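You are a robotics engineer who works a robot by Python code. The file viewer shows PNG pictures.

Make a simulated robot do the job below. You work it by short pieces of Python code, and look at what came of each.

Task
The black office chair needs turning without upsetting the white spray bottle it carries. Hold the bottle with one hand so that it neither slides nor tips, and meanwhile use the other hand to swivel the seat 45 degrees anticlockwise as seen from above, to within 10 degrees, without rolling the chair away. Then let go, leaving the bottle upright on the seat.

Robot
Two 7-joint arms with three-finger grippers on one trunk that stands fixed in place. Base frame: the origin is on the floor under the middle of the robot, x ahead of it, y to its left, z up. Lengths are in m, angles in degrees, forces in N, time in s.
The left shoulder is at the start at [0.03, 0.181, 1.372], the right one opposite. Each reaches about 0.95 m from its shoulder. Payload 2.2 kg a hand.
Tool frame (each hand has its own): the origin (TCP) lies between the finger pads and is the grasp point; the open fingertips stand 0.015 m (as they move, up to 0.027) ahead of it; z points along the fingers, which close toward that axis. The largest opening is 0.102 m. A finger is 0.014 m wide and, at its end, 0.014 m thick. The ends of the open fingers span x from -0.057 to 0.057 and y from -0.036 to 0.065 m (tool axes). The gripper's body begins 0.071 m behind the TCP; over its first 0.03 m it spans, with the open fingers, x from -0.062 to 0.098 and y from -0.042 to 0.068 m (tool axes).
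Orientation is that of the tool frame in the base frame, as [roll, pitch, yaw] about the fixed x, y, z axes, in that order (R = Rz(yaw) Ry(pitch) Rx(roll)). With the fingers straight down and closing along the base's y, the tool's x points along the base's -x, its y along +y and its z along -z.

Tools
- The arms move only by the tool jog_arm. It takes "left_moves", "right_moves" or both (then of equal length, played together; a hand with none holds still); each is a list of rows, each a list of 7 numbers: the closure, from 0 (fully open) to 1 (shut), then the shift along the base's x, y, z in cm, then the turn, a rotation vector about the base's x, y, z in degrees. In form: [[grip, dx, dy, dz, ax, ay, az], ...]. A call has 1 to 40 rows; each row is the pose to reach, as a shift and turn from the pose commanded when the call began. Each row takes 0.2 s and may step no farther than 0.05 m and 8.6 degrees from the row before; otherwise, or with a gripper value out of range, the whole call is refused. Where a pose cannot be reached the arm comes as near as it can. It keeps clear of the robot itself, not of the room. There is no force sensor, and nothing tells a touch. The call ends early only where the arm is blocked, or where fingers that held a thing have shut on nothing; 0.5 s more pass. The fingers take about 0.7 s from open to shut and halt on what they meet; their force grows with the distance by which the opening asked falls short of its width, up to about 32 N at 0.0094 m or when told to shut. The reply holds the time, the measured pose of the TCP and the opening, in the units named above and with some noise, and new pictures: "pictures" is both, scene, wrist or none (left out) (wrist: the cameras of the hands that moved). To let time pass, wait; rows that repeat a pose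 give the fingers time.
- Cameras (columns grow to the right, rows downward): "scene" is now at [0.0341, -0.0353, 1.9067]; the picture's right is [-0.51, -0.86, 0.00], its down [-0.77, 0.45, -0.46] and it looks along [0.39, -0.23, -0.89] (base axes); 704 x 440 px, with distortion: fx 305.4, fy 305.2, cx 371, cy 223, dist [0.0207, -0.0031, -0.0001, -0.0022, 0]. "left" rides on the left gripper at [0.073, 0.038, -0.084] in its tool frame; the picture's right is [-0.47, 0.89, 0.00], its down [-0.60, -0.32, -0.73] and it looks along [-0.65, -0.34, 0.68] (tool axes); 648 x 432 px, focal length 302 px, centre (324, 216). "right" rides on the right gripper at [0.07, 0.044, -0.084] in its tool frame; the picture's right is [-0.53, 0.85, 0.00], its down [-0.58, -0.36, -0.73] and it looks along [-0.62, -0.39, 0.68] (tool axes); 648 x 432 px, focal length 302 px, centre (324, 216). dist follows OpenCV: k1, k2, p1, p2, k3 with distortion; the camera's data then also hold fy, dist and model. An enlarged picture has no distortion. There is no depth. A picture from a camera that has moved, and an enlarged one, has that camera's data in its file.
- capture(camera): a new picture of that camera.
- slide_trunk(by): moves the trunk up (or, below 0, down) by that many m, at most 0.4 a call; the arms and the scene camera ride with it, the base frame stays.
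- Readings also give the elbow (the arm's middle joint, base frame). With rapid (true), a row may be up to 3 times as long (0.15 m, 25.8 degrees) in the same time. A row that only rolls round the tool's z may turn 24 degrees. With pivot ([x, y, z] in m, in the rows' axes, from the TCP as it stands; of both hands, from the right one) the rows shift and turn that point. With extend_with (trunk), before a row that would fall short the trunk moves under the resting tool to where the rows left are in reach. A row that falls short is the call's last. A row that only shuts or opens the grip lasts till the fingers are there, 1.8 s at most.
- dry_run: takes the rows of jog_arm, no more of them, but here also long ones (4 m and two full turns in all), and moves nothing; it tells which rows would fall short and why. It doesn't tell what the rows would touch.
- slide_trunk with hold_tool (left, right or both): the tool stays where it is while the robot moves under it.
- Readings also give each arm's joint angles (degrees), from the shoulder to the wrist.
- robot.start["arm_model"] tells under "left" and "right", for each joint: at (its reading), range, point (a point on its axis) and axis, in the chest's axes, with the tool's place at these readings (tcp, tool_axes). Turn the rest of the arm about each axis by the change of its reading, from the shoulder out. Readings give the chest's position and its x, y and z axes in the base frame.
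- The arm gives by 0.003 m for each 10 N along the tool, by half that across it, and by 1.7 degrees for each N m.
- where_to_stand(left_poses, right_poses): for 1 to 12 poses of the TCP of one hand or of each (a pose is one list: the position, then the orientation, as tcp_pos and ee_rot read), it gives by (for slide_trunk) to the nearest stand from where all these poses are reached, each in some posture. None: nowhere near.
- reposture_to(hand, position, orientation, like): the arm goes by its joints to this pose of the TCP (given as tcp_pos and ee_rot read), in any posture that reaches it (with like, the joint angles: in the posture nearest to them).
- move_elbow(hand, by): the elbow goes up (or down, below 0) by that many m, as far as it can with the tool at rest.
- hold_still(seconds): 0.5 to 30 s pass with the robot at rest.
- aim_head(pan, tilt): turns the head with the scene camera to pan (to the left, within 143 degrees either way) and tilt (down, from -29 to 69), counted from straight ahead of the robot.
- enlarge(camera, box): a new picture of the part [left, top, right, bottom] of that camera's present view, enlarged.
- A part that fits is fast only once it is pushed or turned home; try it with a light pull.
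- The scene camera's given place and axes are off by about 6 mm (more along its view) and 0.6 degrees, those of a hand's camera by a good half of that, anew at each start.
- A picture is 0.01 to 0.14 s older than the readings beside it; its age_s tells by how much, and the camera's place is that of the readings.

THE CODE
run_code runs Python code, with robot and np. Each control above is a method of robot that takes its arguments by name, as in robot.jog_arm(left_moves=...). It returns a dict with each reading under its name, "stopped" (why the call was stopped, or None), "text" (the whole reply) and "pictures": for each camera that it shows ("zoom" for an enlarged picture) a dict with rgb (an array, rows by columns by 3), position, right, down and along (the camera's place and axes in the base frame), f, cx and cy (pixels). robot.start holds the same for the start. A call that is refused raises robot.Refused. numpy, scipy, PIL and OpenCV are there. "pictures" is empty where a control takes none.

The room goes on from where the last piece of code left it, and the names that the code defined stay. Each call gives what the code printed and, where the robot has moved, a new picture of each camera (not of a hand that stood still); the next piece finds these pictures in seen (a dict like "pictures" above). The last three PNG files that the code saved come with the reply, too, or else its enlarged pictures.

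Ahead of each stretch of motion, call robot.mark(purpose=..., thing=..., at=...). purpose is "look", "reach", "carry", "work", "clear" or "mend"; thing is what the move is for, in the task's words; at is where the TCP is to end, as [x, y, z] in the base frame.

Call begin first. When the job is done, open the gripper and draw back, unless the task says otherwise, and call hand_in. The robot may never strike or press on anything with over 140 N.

Request:
begin()

```text
The code runs in /workdir/runs/start0.
time_s: 0.0
left_tcp_pos: [0.6119, 0.1449, 1.2166]
left_ee_rot: [-180.0, -0.1, 179.9]
left_gripper_width: 0.1
left_joint angles: [-5.8, 42.9, 1.3, 84.1, -24.3, 56.0, 20.3]
left_elbow: [0.3126, 0.238, 1.6121]
right_tcp_pos: [0.5056, -0.421, 1.1794]
right_ee_rot: [-180.0, 0.1, -179.9]
right_gripper_width: 0.0994
right_joint angles: [24.2, 29.0, 2.1, 97.2, -25.6, 46.0, -7.1]
right_elbow: [0.23, -0.3682, 1.6254]
trunk travel left (down, up): [-0.456, 0.084]
chest position: [0.0041, -0.0005, 1.3701]
chest axes: [[1.0, -0.0002, -0.0036], [0.0002, 1.0, 0.0009], [0.0036, -0.0009, 1.0]]
head pan, tilt: [-30.4, 62.6]
at 0 s; pictures: scene, right, left
```

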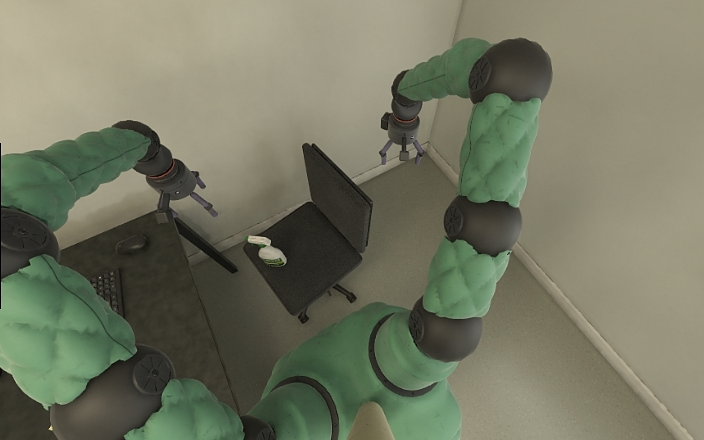

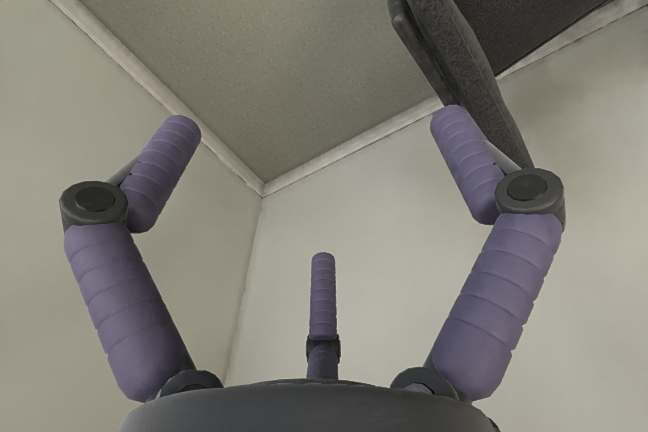

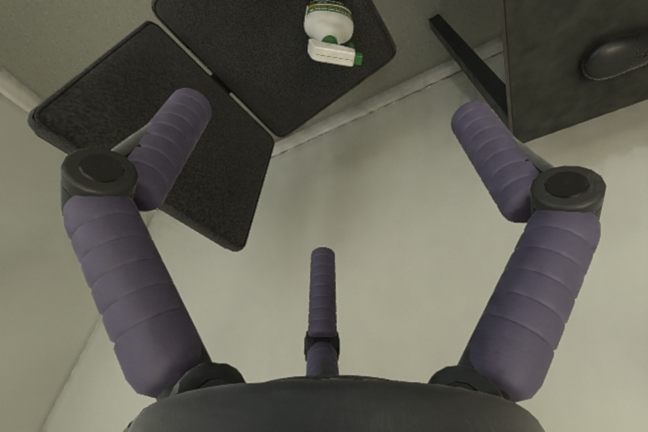

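```python
import json
print(robot.start.keys())
print(robot.start['arm_model'])
for k,p in robot.start['pictures'].items():
    print(k,{a:b for a,b in p.items() if a!='rgb'})
z1=robot.enlarge(camera='scene',box=[220,130,400,330])
z2=robot.enlarge(camera='scene',box=[235,220,305,280])
z3=robot.enlarge(camera='left',box=[260,0,420,110])
for z in (z1,z2,z3):
    print(z['text']); print({a:(b if a!='rgb' else b.shape) for a,b in z['pictures']['zoom'].items()})
```

```text
dict_keys(['stopped', 'text', 'time_s', 'left_tcp_pos', 'left_ee_rot', 'left_gripper_width', 'left_joint angles', 'left_elbow', 'right_tcp_pos', 'right_ee_rot', 'right_gripper_width', 'right_joint angles', 'right_elbow', 'trunk travel left (down, up)', 'chest position', 'chest axes', 'head pan, tilt', 'pictures', 'arm_model'])
{'left': {'at': [-5.81, 42.95, 1.35, 84.13, -24.29, 56.05, 20.27], 'range': [[-129.0, 129.0], [-84.0, 118.0], [-26.0, 95.0], [2.0, 147.0], [-164.0, 164.0], [-115.0, 115.0], [-172.0, 172.0]], 'point': [[0.0257, 0.1249, -0.156], [0.0251, 0.1825, 0.0013], [0.1515, 0.2175, 0.1348], [0.3083, 0.2394, 0.2418], [0.4181, 0.2155, 0.2094], [0.6018, 0.1478, 0.0794], [0.6022, 0.1478, 0.0094]], 'axis': [[-0.0033, 0.3438, 0.9391], [0.1025, 0.9342, -0.3417], [0.1025, 0.9342, -0.3417], [0.1025, 0.9342, -0.3417], [-0.7814, 0.2881, 0.5535], [0.3467, 0.938, 0.0011], [-0.006, 0.0011, 1.0]], 'slides': [False, False, False, False, False, False, False], 'tcp': [0.6031, 0.1476, -0.1491], 'tool_axes': [[-1.0, 0.0002, -0.006], [0.0002, 1.0, -0.0011], [0.006, -0.0011, -1.0]]}, 'right': {'at': [24.18, 29.04, 2.14, 97.19, -25.65, 45.96, -7.12], 'range': [[-129.0, 129.0], [-84.0, 118.0], [-26.0, 95.0], [2.0, 147.0], [-164.0, 164.0], [-115.0, 115.0], [-172.0, 172.0]], 'point': [[0.0257, -0.1227, -0.1558], [0.0251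, -0.18, 0.0016], [0.1075, -0.2709, 0.143], [0.2252, -0.3688, 0.2572], [0.326, -0.3979, 0.2056], [0.4947, -0.4189, 0.0433], [0.4951, -0.419, -0.0267]], 'axis': [[0.0033, 0.342, -0.9397], [0.4084, 0.8573, 0.3135], [0.4084, 0.8573, 0.3135], [0.4084, 0.8573, 0.3135], [0.7177, -0.0894, -0.6906], [0.124, 0.9923, 0.0005], [0.0063, -0.0003, -1.0]], 'slides': [False, False, False, False, False, False, False], 'tcp': [0.4961, -0.419, -0.1852], 'tool_axes': [[-1.0, 0.0001, -0.0063], [0.0001, 1.0, -0.0003], [0.0063, -0.0003, -1.0]]}}
scene {'position': array([ 0.0341, -0.0353,  1.9067]), 'right': array([-0.5063, -0.8623,  0.001 ]), 'down': array([-0.7671,  0.4499, -0.4574]), 'along': array([ 0.394 , -0.2323, -0.8893]), 'f': 305.4, 'cx': 371.0, 'cy': 223.0, 'fy': 305.2, 'dist': array([ 0.0207, -0.0031, -0.0001, -0.0022,  0.    ]), 'model': 'radial', 'age_s': 0.04}
right {'position': array([ 0.4349, -0.3775,  1.2638]), 'right': array([0.5335, 0.8459, 0.0009]), 'down': array([ 0.5763, -0.3643,  0.7316]), 'along': array([ 0.6191, -0.3897, -0.6817]), 'f': 301.8, 'cx': 324.0, 'cy': 216.0, 'age_s': 0.048}
left {'position': array([0.5396, 0.1839, 1.3004]), 'right': array([0.4635, 0.8861, 0.0015]), 'down': array([ 0.6047, -0.3176,  0.7304]), 'along': array([ 0.6476, -0.3376, -0.6831]), 'f': 301.8, 'cx': 324.0, 'cy': 216.0, 'age_s': 0.05}
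2.21 times; it has an f, cx and cy of its own
{'position': array([ 0.0341, -0.0353,  1.9067]), 'right': array([-0.5063, -0.8623,  0.001 ]), 'down': array([-0.7671,  0.4499, -0.4574]), 'along': array([ 0.394 , -0.2323, -0.8893]), 'f': 675.3, 'cx': 485.4, 'cy': 205.3, 'age_s': 0.04, 'rgb': (442, 704, 3)}
7.37 times; it has an f, cx and cy of its own
{'position': array([ 0.0341, -0.0353,  1.9067]), 'right': array([-0.5063, -0.8623,  0.001 ]), 'down': array([-0.7671,  0.4499, -0.4574]), 'along': array([ 0.394 , -0.2323, -0.8893]), 'f': 2250.7, 'cx': 1092.0, 'cy': 22.2, 'age_s': 0.04, 'rgb': (442, 704, 3)}
3.93 times; it has an f, cx and cy of its own
{'position': array([0.5396, 0.1839, 1.3004]), 'right': array([0.4635, 0.8861, 0.0015]), 'down': array([ 0.6047, -0.3176,  0.7304]), 'along': array([ 0.6476, -0.3376, -0.6831]), 'f': 1185.4, 'cx': 261.2, 'cy': 848.3, 'age_s': 0.05, 'rgb': (432, 648, 3)}
at 0 s; pictures: 002_zoom.png, 003_zoom.png, 004_zoom.png
```

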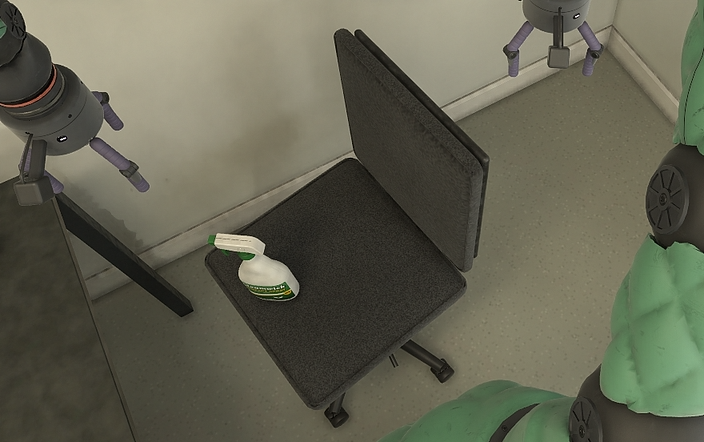

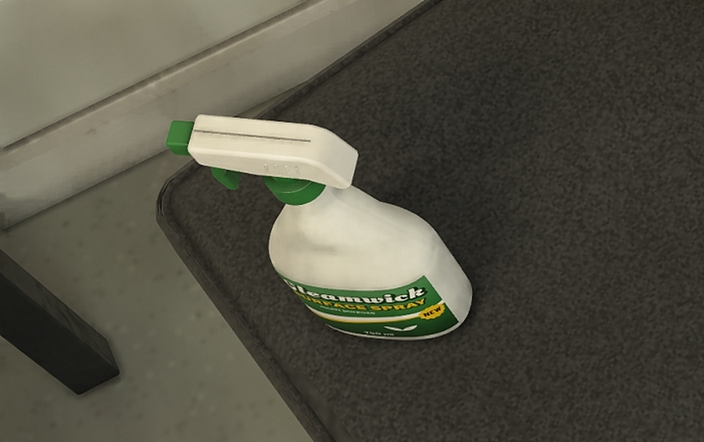

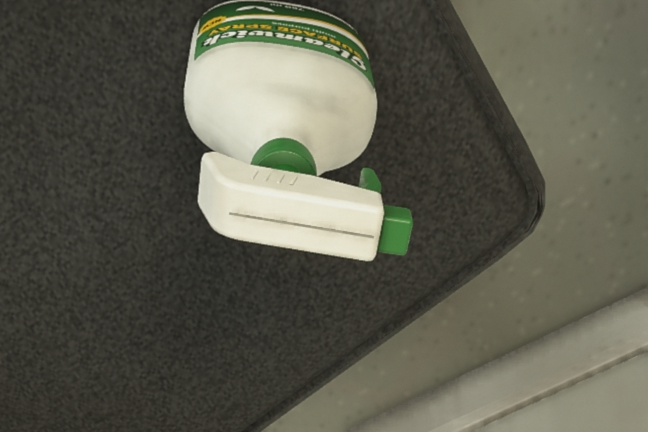

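```python
import cv2
from PIL import Image
from scipy.spatial.transform import Rotation as Rot
np.set_printoptions(precision=4,suppress=True)
def ray(p,u,v):
    if 'dist' in p and p.get('dist') is not None:
        K=np.array([[p['f'],0,p['cx']],[0,p.get('fy',p['f']),p['cy']],[0,0,1]])
        x,y=cv2.undistortPoints(np.array([[[u,v]]],float),K,np.array(p['dist']))[0,0]
    else:
        x,y=(u-p['cx'])/p['f'],(v-p['cy'])/p['f']
    d=np.array(p['along'])+x*np.array(p['right'])+y*np.array(p['down'])
    return np.array(p['position']),d/np.linalg.norm(d)
def tri(*obs):
    A=np.zeros((3,3));b=np.zeros(3);rs=[ray(*o) for o in obs]
    for o,d in rs:
        M=np.eye(3)-np.outer(d,d);A+=M;b+=M@o
    X=np.linalg.solve(A,b)
    return X,[round(float(np.linalg.norm(np.cross(X-o,d))),4) for o,d in rs]
def onz(p,u,v,z):
    o,d=ray(p,u,v);return o+d*(z-o[2])/d[2]
def proj(p,X):
    X=np.atleast_2d(X)-np.array(p['position'])
    c=np.stack([X@p['right'],X@p['down'],X@p['along']],1)
    K=np.array([[p['f'],0,p['cx']],[0,p.get('fy',p['f']),p['cy']],[0,0,1]])
    return cv2.projectPoints(c,np.zeros(3),np.zeros(3),K,np.array(p.get('dist',np.zeros(5))))[0][:,0]
def zoom(cam,box): return robot.enlarge(camera=cam,box=box)['pictures']['zoom']
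def bright(p,name,g=0.6,s=1.5):
    im=(255*(p['rgb']/255.)**g).astype(np.uint8)
    im=cv2.resize(im,None,fx=s,fy=s,interpolation=cv2.INTER_CUBIC)
    Image.fromarray(im).save(name)
Z1,Z2,Z3=[z['pictures']['zoom'] for z in (z1,z2,z3)]
S0=robot.start['pictures']
Z4=zoom('scene',[280,135,400,260]); Z5=zoom('left',[10,0,400,260]); Z6=zoom('right',[350,0,648,190])
bright(Z4,'a.png',s=2);bright(Z5,'b.png',s=2);bright(Z6,'c.png',s=2)
print(tri((Z2,194,131),(Z3,374,237)),tri((Z2,311,141),(Z3,229,213)))
print(tri((Z2,160,200),(Z3,540,215)))
```

```text
(array([0.7376, 0.1355, 0.7548]), [0.0032, 0.0032]) (array([0.7028, 0.0823, 0.7465]), [0.0039, 0.0039])
(array([0.8758, 0.2143, 0.4703]), [0.0012, 0.0012])
at 0 s; pictures: a.png, b.png, c.png
```

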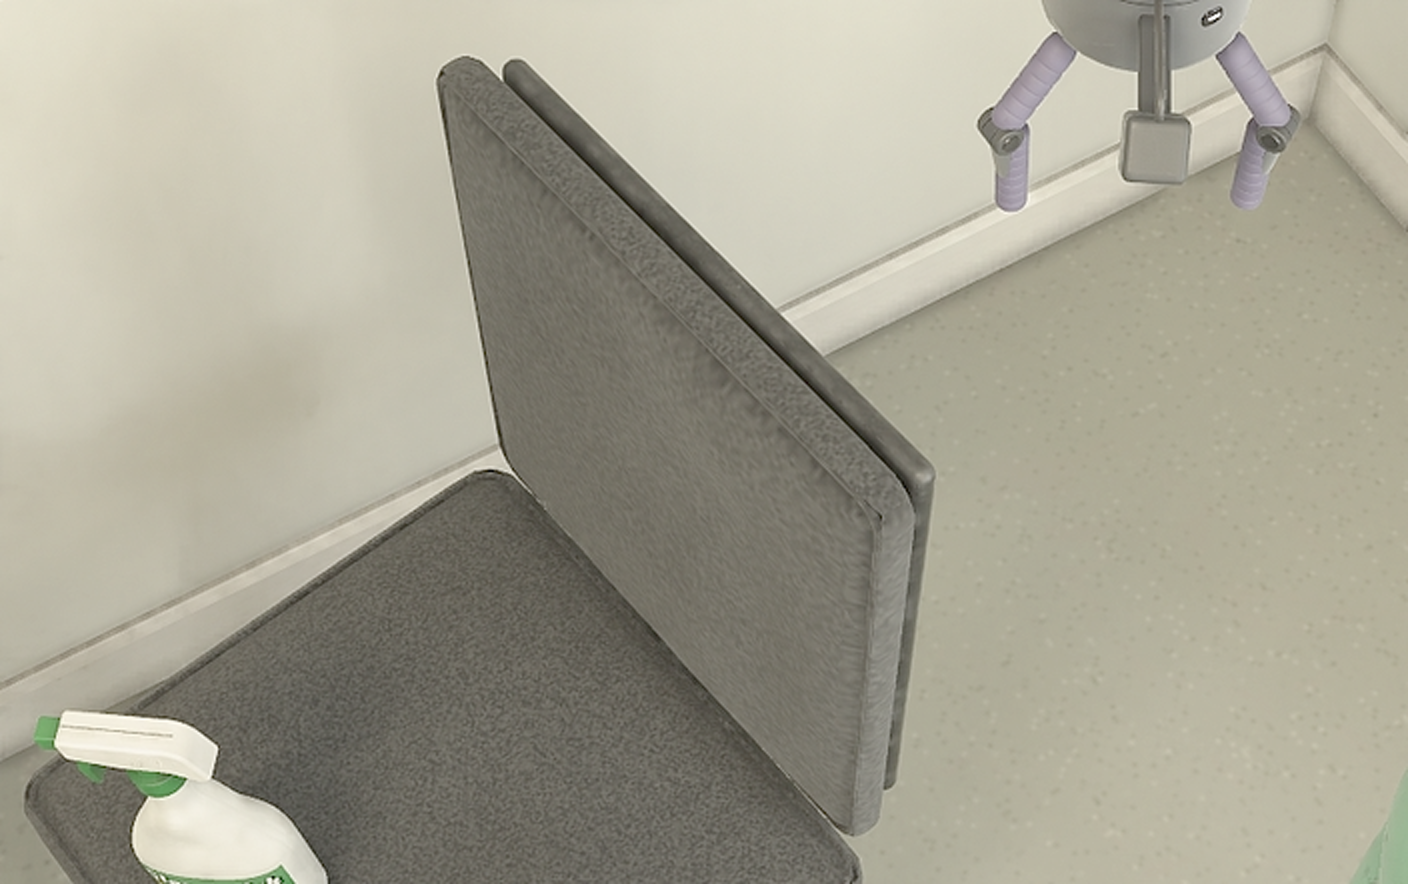

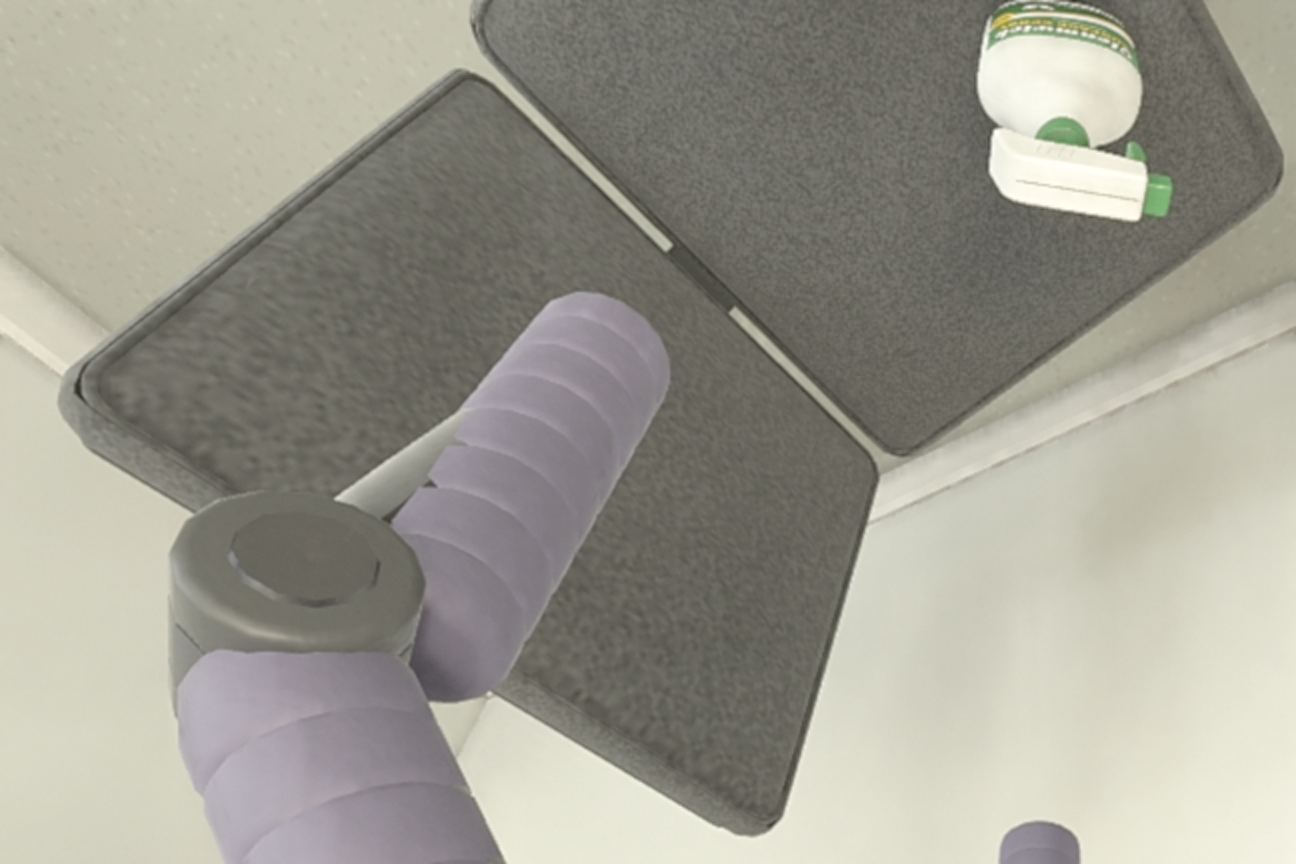

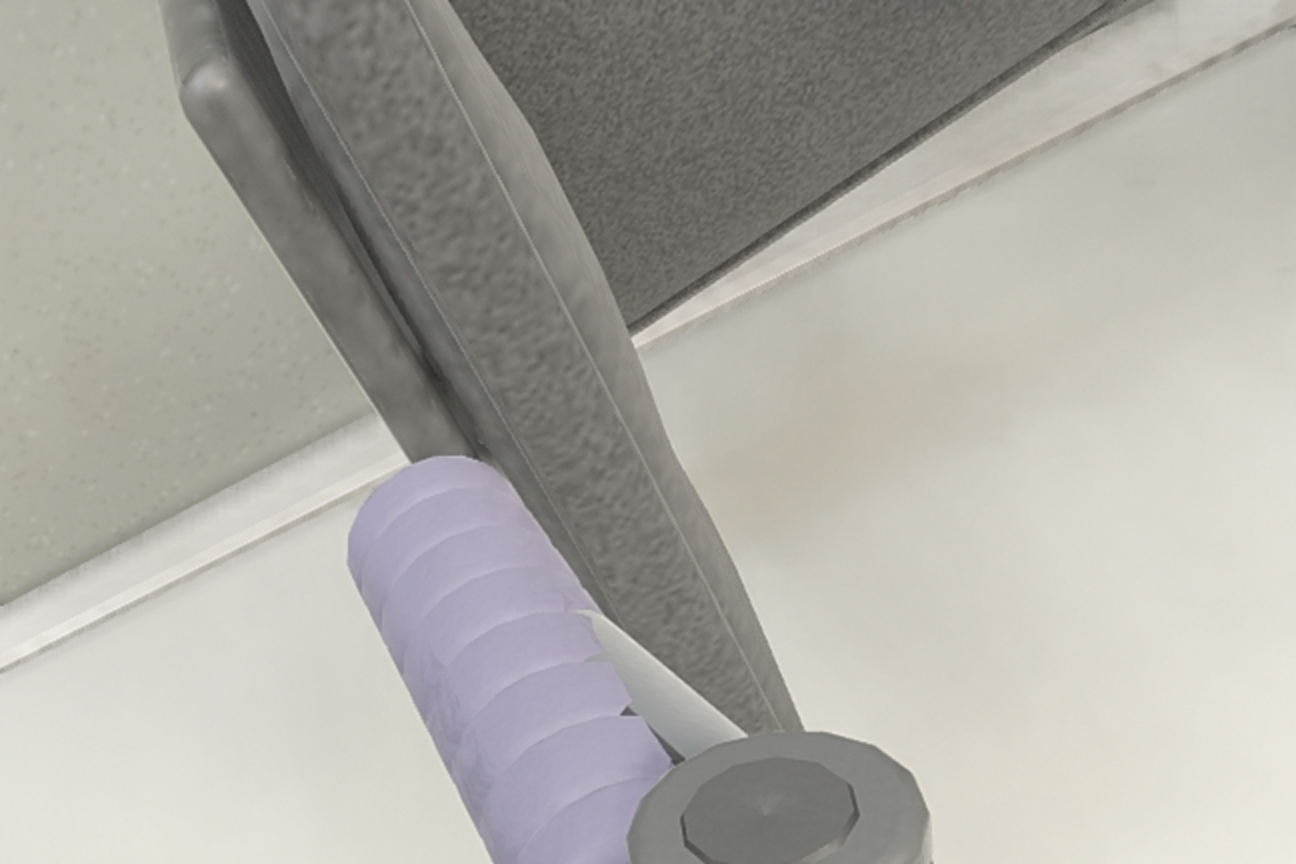

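```python
h=lambda p,u,v:(p,u/2-.25,v/2-.25)
print('back top near',tri(h(Z4,879,516),h(Z5,78,392)))
print('back top far',tri(h(Z4,442,75),h(Z5,772,826)))
print('seat rear far',tri(h(Z4,490,472),h(Z5,900,453)))
print('shell near',tri(h(Z4,925,472),h(Z6,207,85)))
print('back bottom near',tri(h(Z4,845,828),h(Z5,462,75)))
print('seat rear near',tri((Z1,466,284),h(Z5,478,20)))
for n,(u,v) in dict(FF=(206,260),FN=(312,407),RN=(466,285),RF=(350,157)).items(): print(n,onz(Z1,u,v,.47))
for n,(u,v) in dict(w1=(337,416),w2=(442,372)).items(): print(n,onz(Z1,u,v,.03))
print('wall',onz(Z1,95,298,0),onz(Z1,600,52,0))
Z7=zoom('scene',[275,255,375,335]); Z8=zoom('scene',[235,190,375,325]); Z9=zoom('scene',[60,180,280,420])
bright(Z7,'a.png',s=2);bright(Z8,'b.png',s=2);bright(Z9,'c.png',s=2)
```

```text
back top near (array([ 0.5468, -0.3104,  0.8871]), [0.0068, 0.0068])
back top far (array([ 0.9499, -0.2385,  0.8866]), [0.0064, 0.0064])
seat rear far (array([ 0.9507, -0.1853,  0.4608]), [0.0075, 0.0075])
shell near (array([ 0.5665, -0.3566,  0.8731]), [0.006, 0.006])
back bottom near (array([ 0.5377, -0.2688,  0.5051]), [0.0066, 0.0066])
seat rear near (array([ 0.5214, -0.2682,  0.4434]), [0.0107, 0.0107])
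FF [0.8733 0.2142 0.47  ]
FN [0.447  0.1376 0.47  ]
RN [ 0.5184 -0.2705  0.47  ]
RF [ 0.957  -0.1889  0.47  ]
w1 [0.5176 0.1421 0.03  ]
w2 [ 0.4782 -0.1585  0.03  ]
wall [1.1977 0.6211 0.    ] [ 1.2049 -1.2026 -0.    ]
at 0 s; pictures: a.png, b.png, c.png
```

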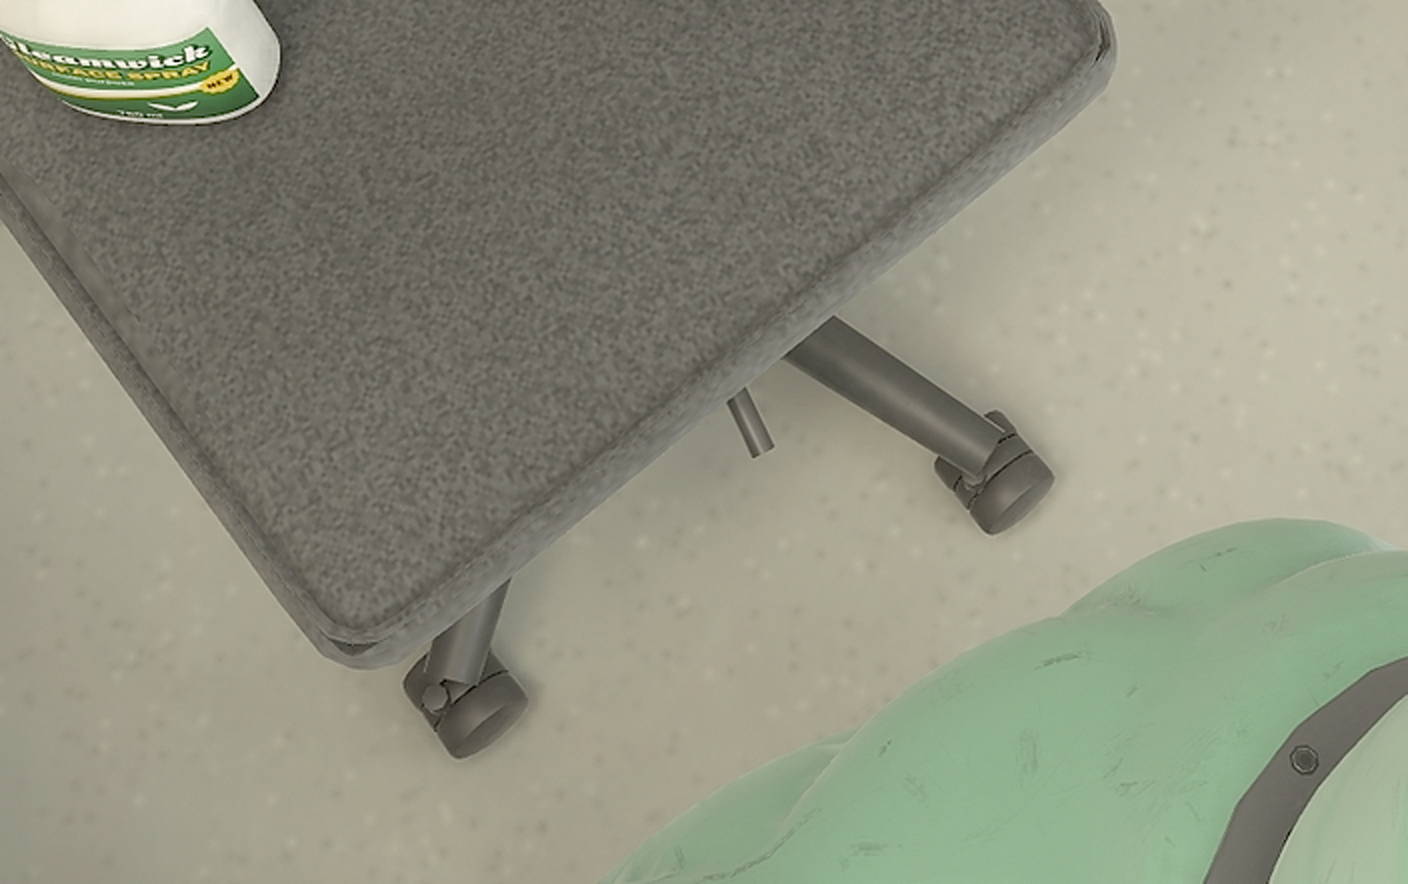

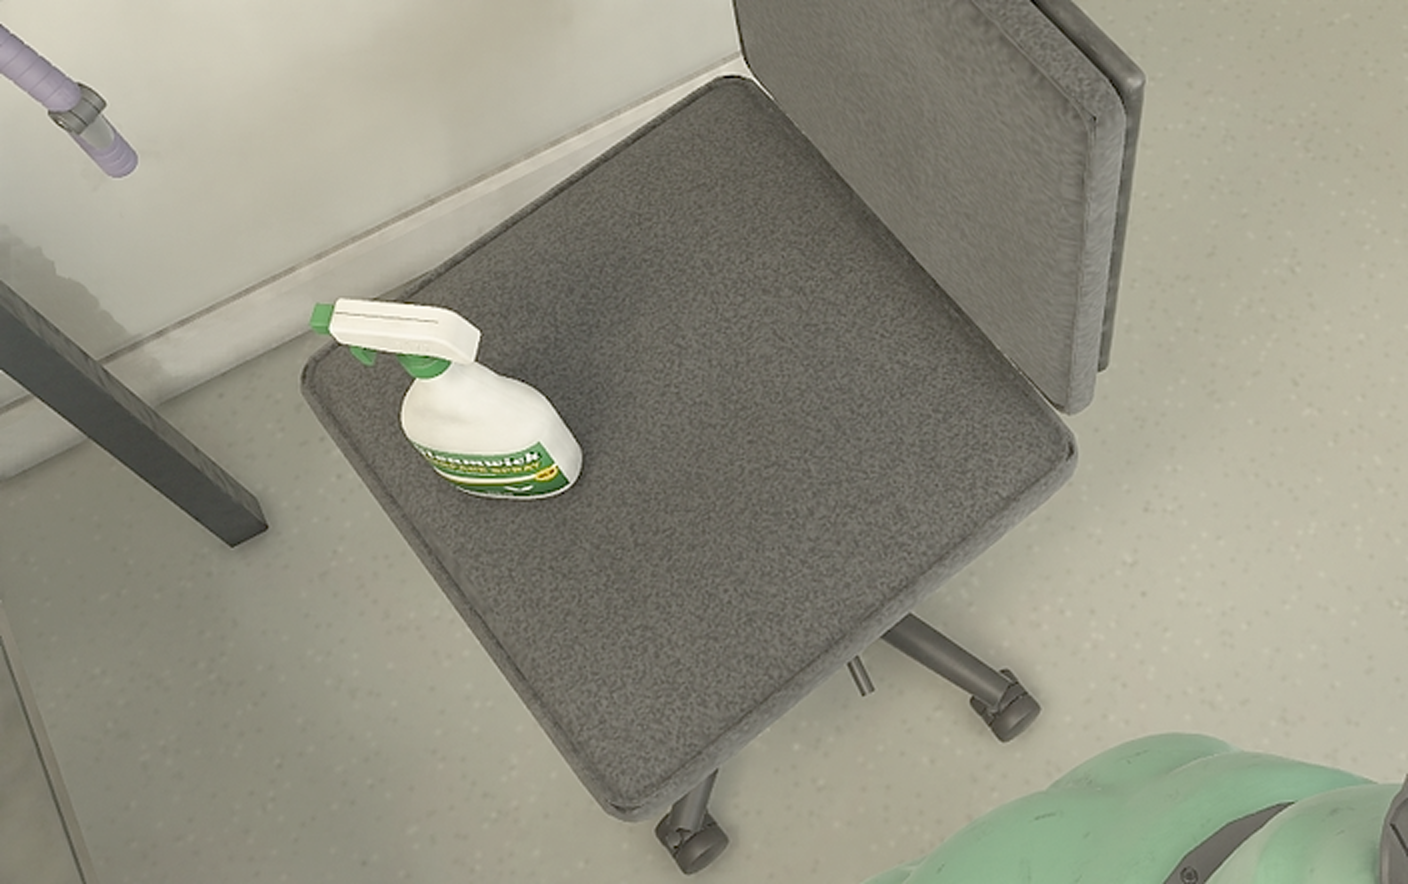

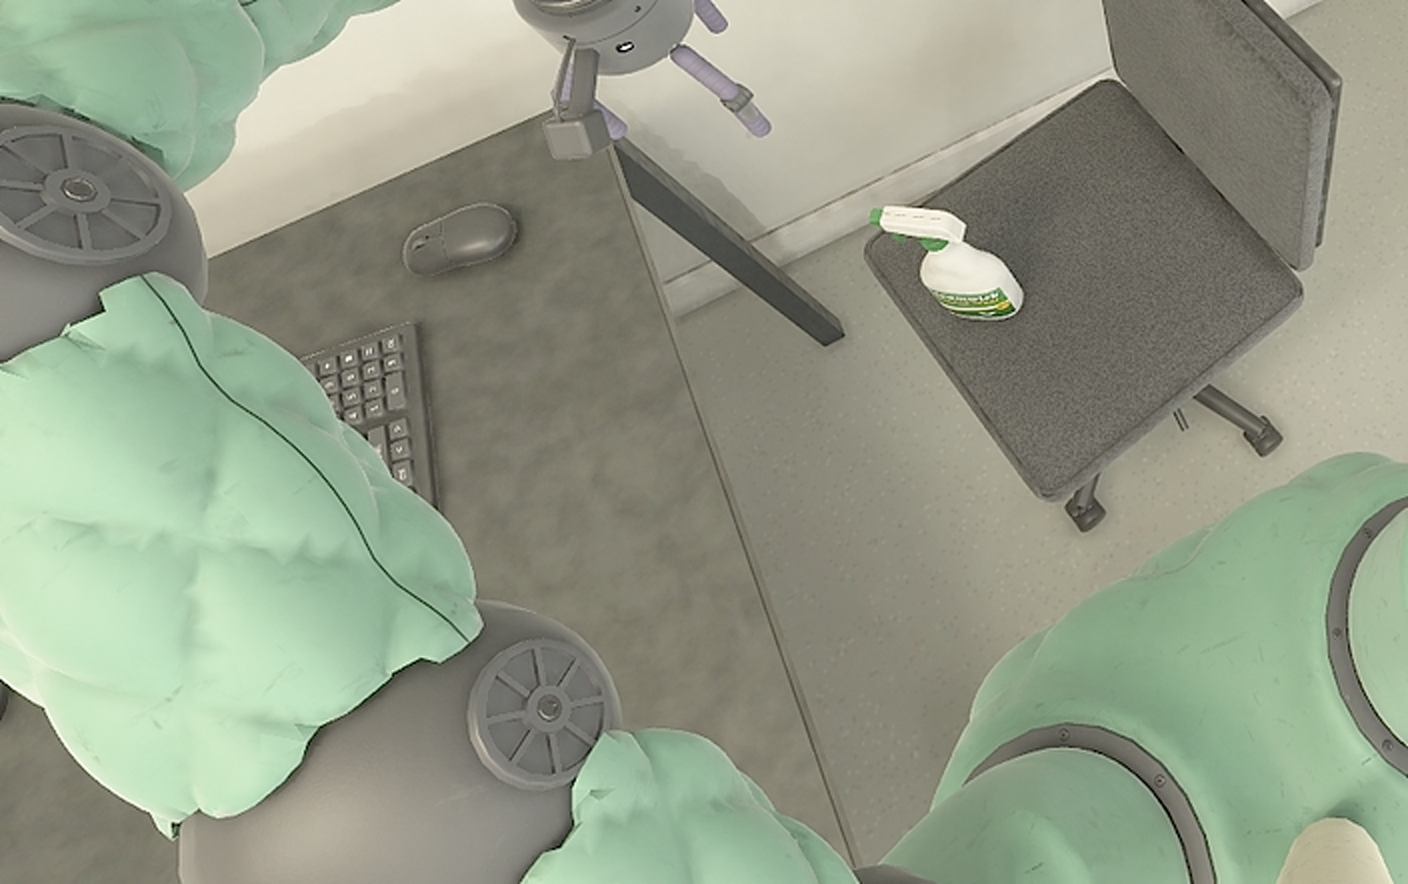

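```python
Z10=zoom('scene',[370,110,440,175]); Z11=zoom('scene',[140,160,230,230]); Z12=zoom('right',[200,140,330,226])
bright(Z10,'a.png',s=2);bright(Z11,'b.png',s=2);bright(Z12,'c.png',s=2)
for z in (0.07,0.09):
    a1,a2=onz(*h(Z7,452,680),z),onz(*h(Z7,483,600),z+.005)
    b1,b2=onz(*h(Z7,992,452),z),onz(*h(Z7,810,335),z+.015)
    t=np.linalg.solve(np.c_[(a2-a1)[:2],-(b2-b1)[:2]],(b1-a1)[:2])
    print(z,a1,b1,a1+t[0]*(a2-a1))
    m=(a1+b1)/2;d=(a1-b1)[:2];L=np.linalg.norm(d);n=np.array([d[1],-d[0]])/L
    print(' pentagon',m[:2]+n*L/2/np.tan(np.radians(36)),L/2/np.sin(np.radians(36)))
print('desk',onz(*h(Z9,612,150),.74),onz(*h(Z9,855,860),.74),onz(*h(Z9,826,346),0))
```

```text
0.07 [0.5213 0.1412 0.07  ] [ 0.4827 -0.1632  0.07  ] [ 0.6899 -0.0504  0.0999]
 pentagon [ 0.7115 -0.0375] 0.2609702889133851
0.09 [0.516  0.1393 0.09  ] [ 0.4778 -0.1618  0.09  ] [ 0.6826 -0.0502  0.1199]
 pentagon [ 0.7041 -0.0375] 0.2581285587569808
desk [0.9865 0.3785 0.74  ] [0.1681 0.3739 0.74  ] [1.0126 0.4178 0.    ]
at 0 s; pictures: a.png, b.png, c.png
```

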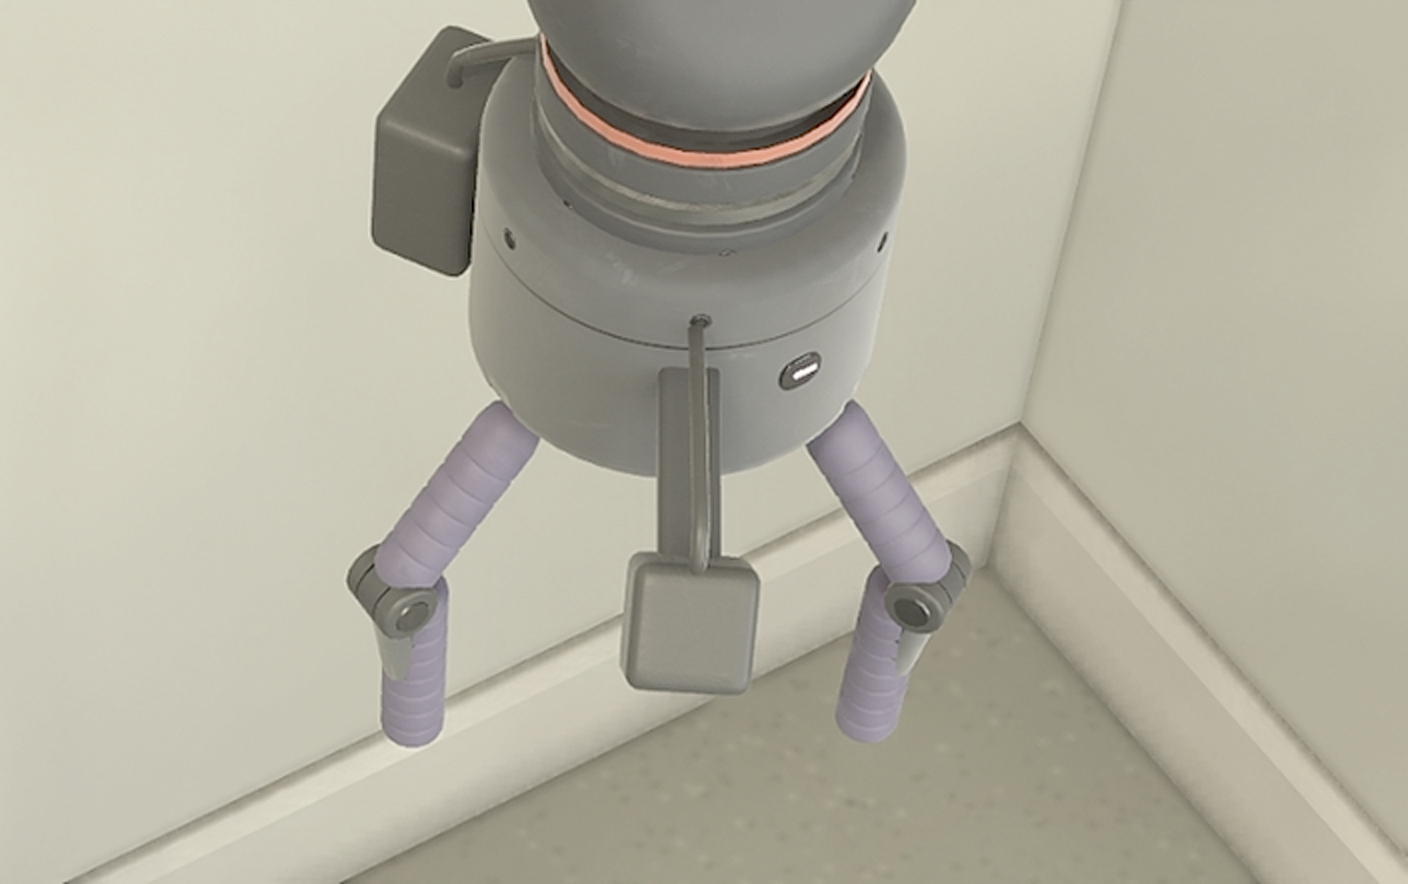

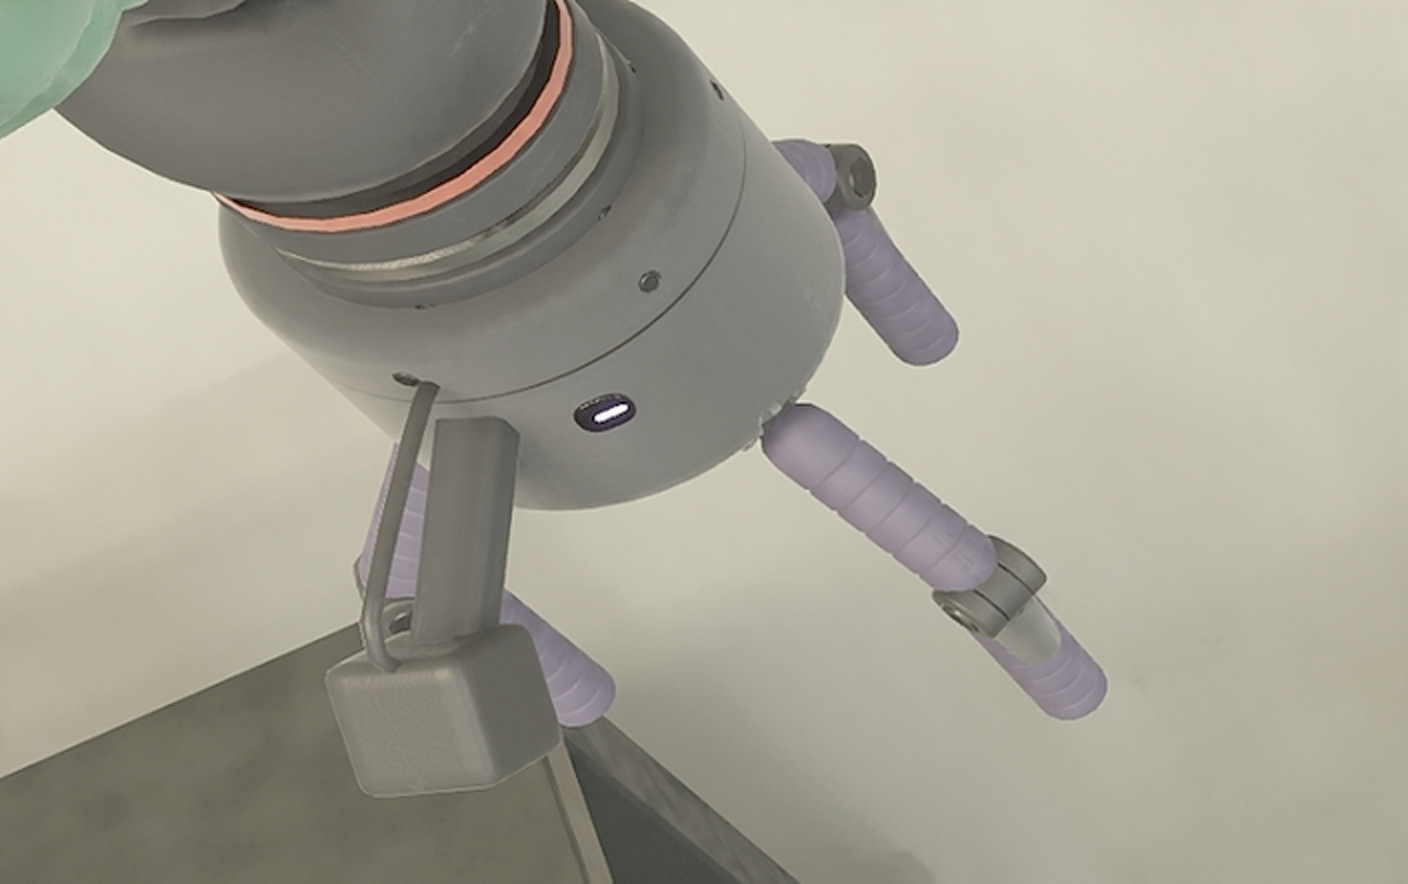

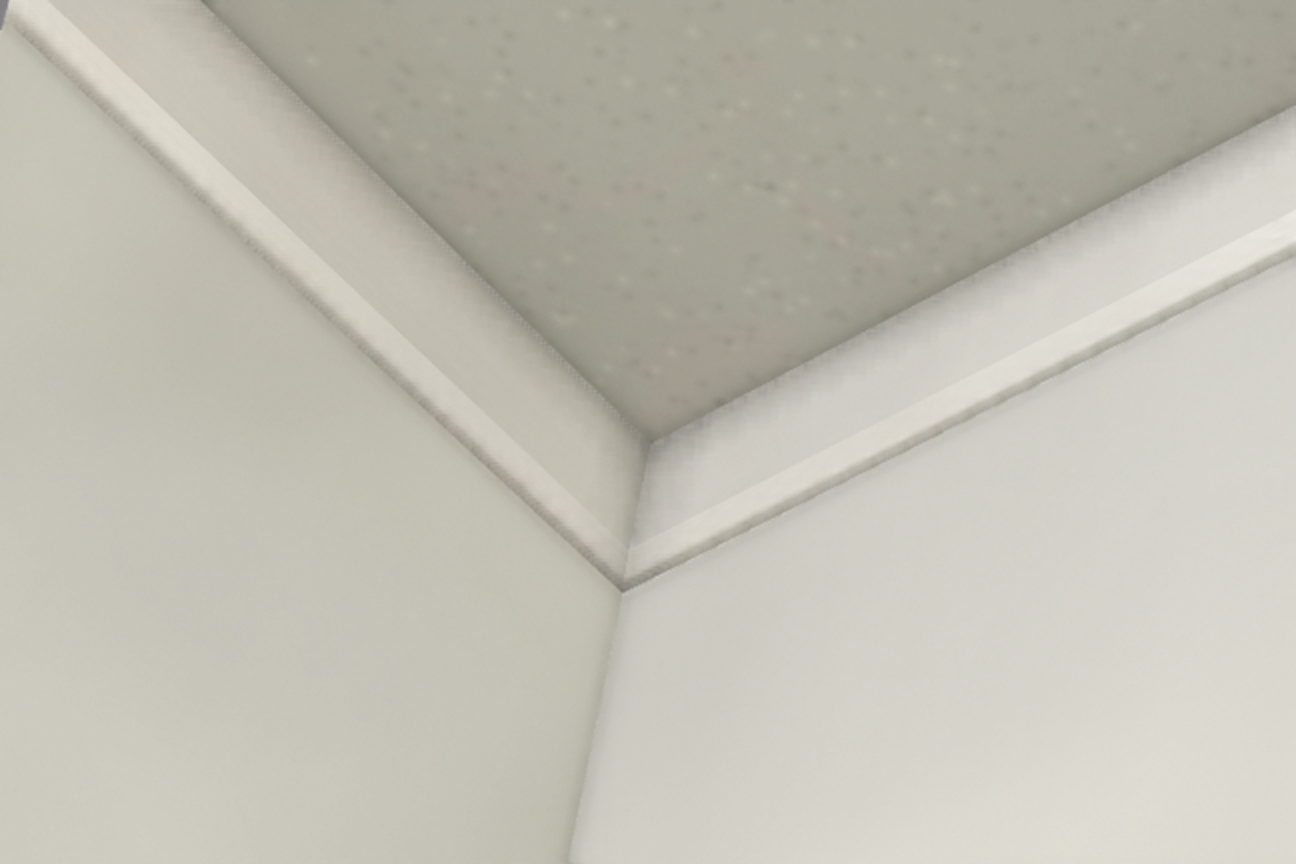

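```python
Z13=zoom('left',[40,30,620,417]); Z14=zoom('right',[40,30,620,417]); Z15=zoom('left',[410,0,648,160])
bright(Z13,'a.png',s=2);bright(Z14,'b.png',s=2);bright(Z15,'c.png',s=2)
```

```text
at 0 s; pictures: a.png, b.png, c.png
```

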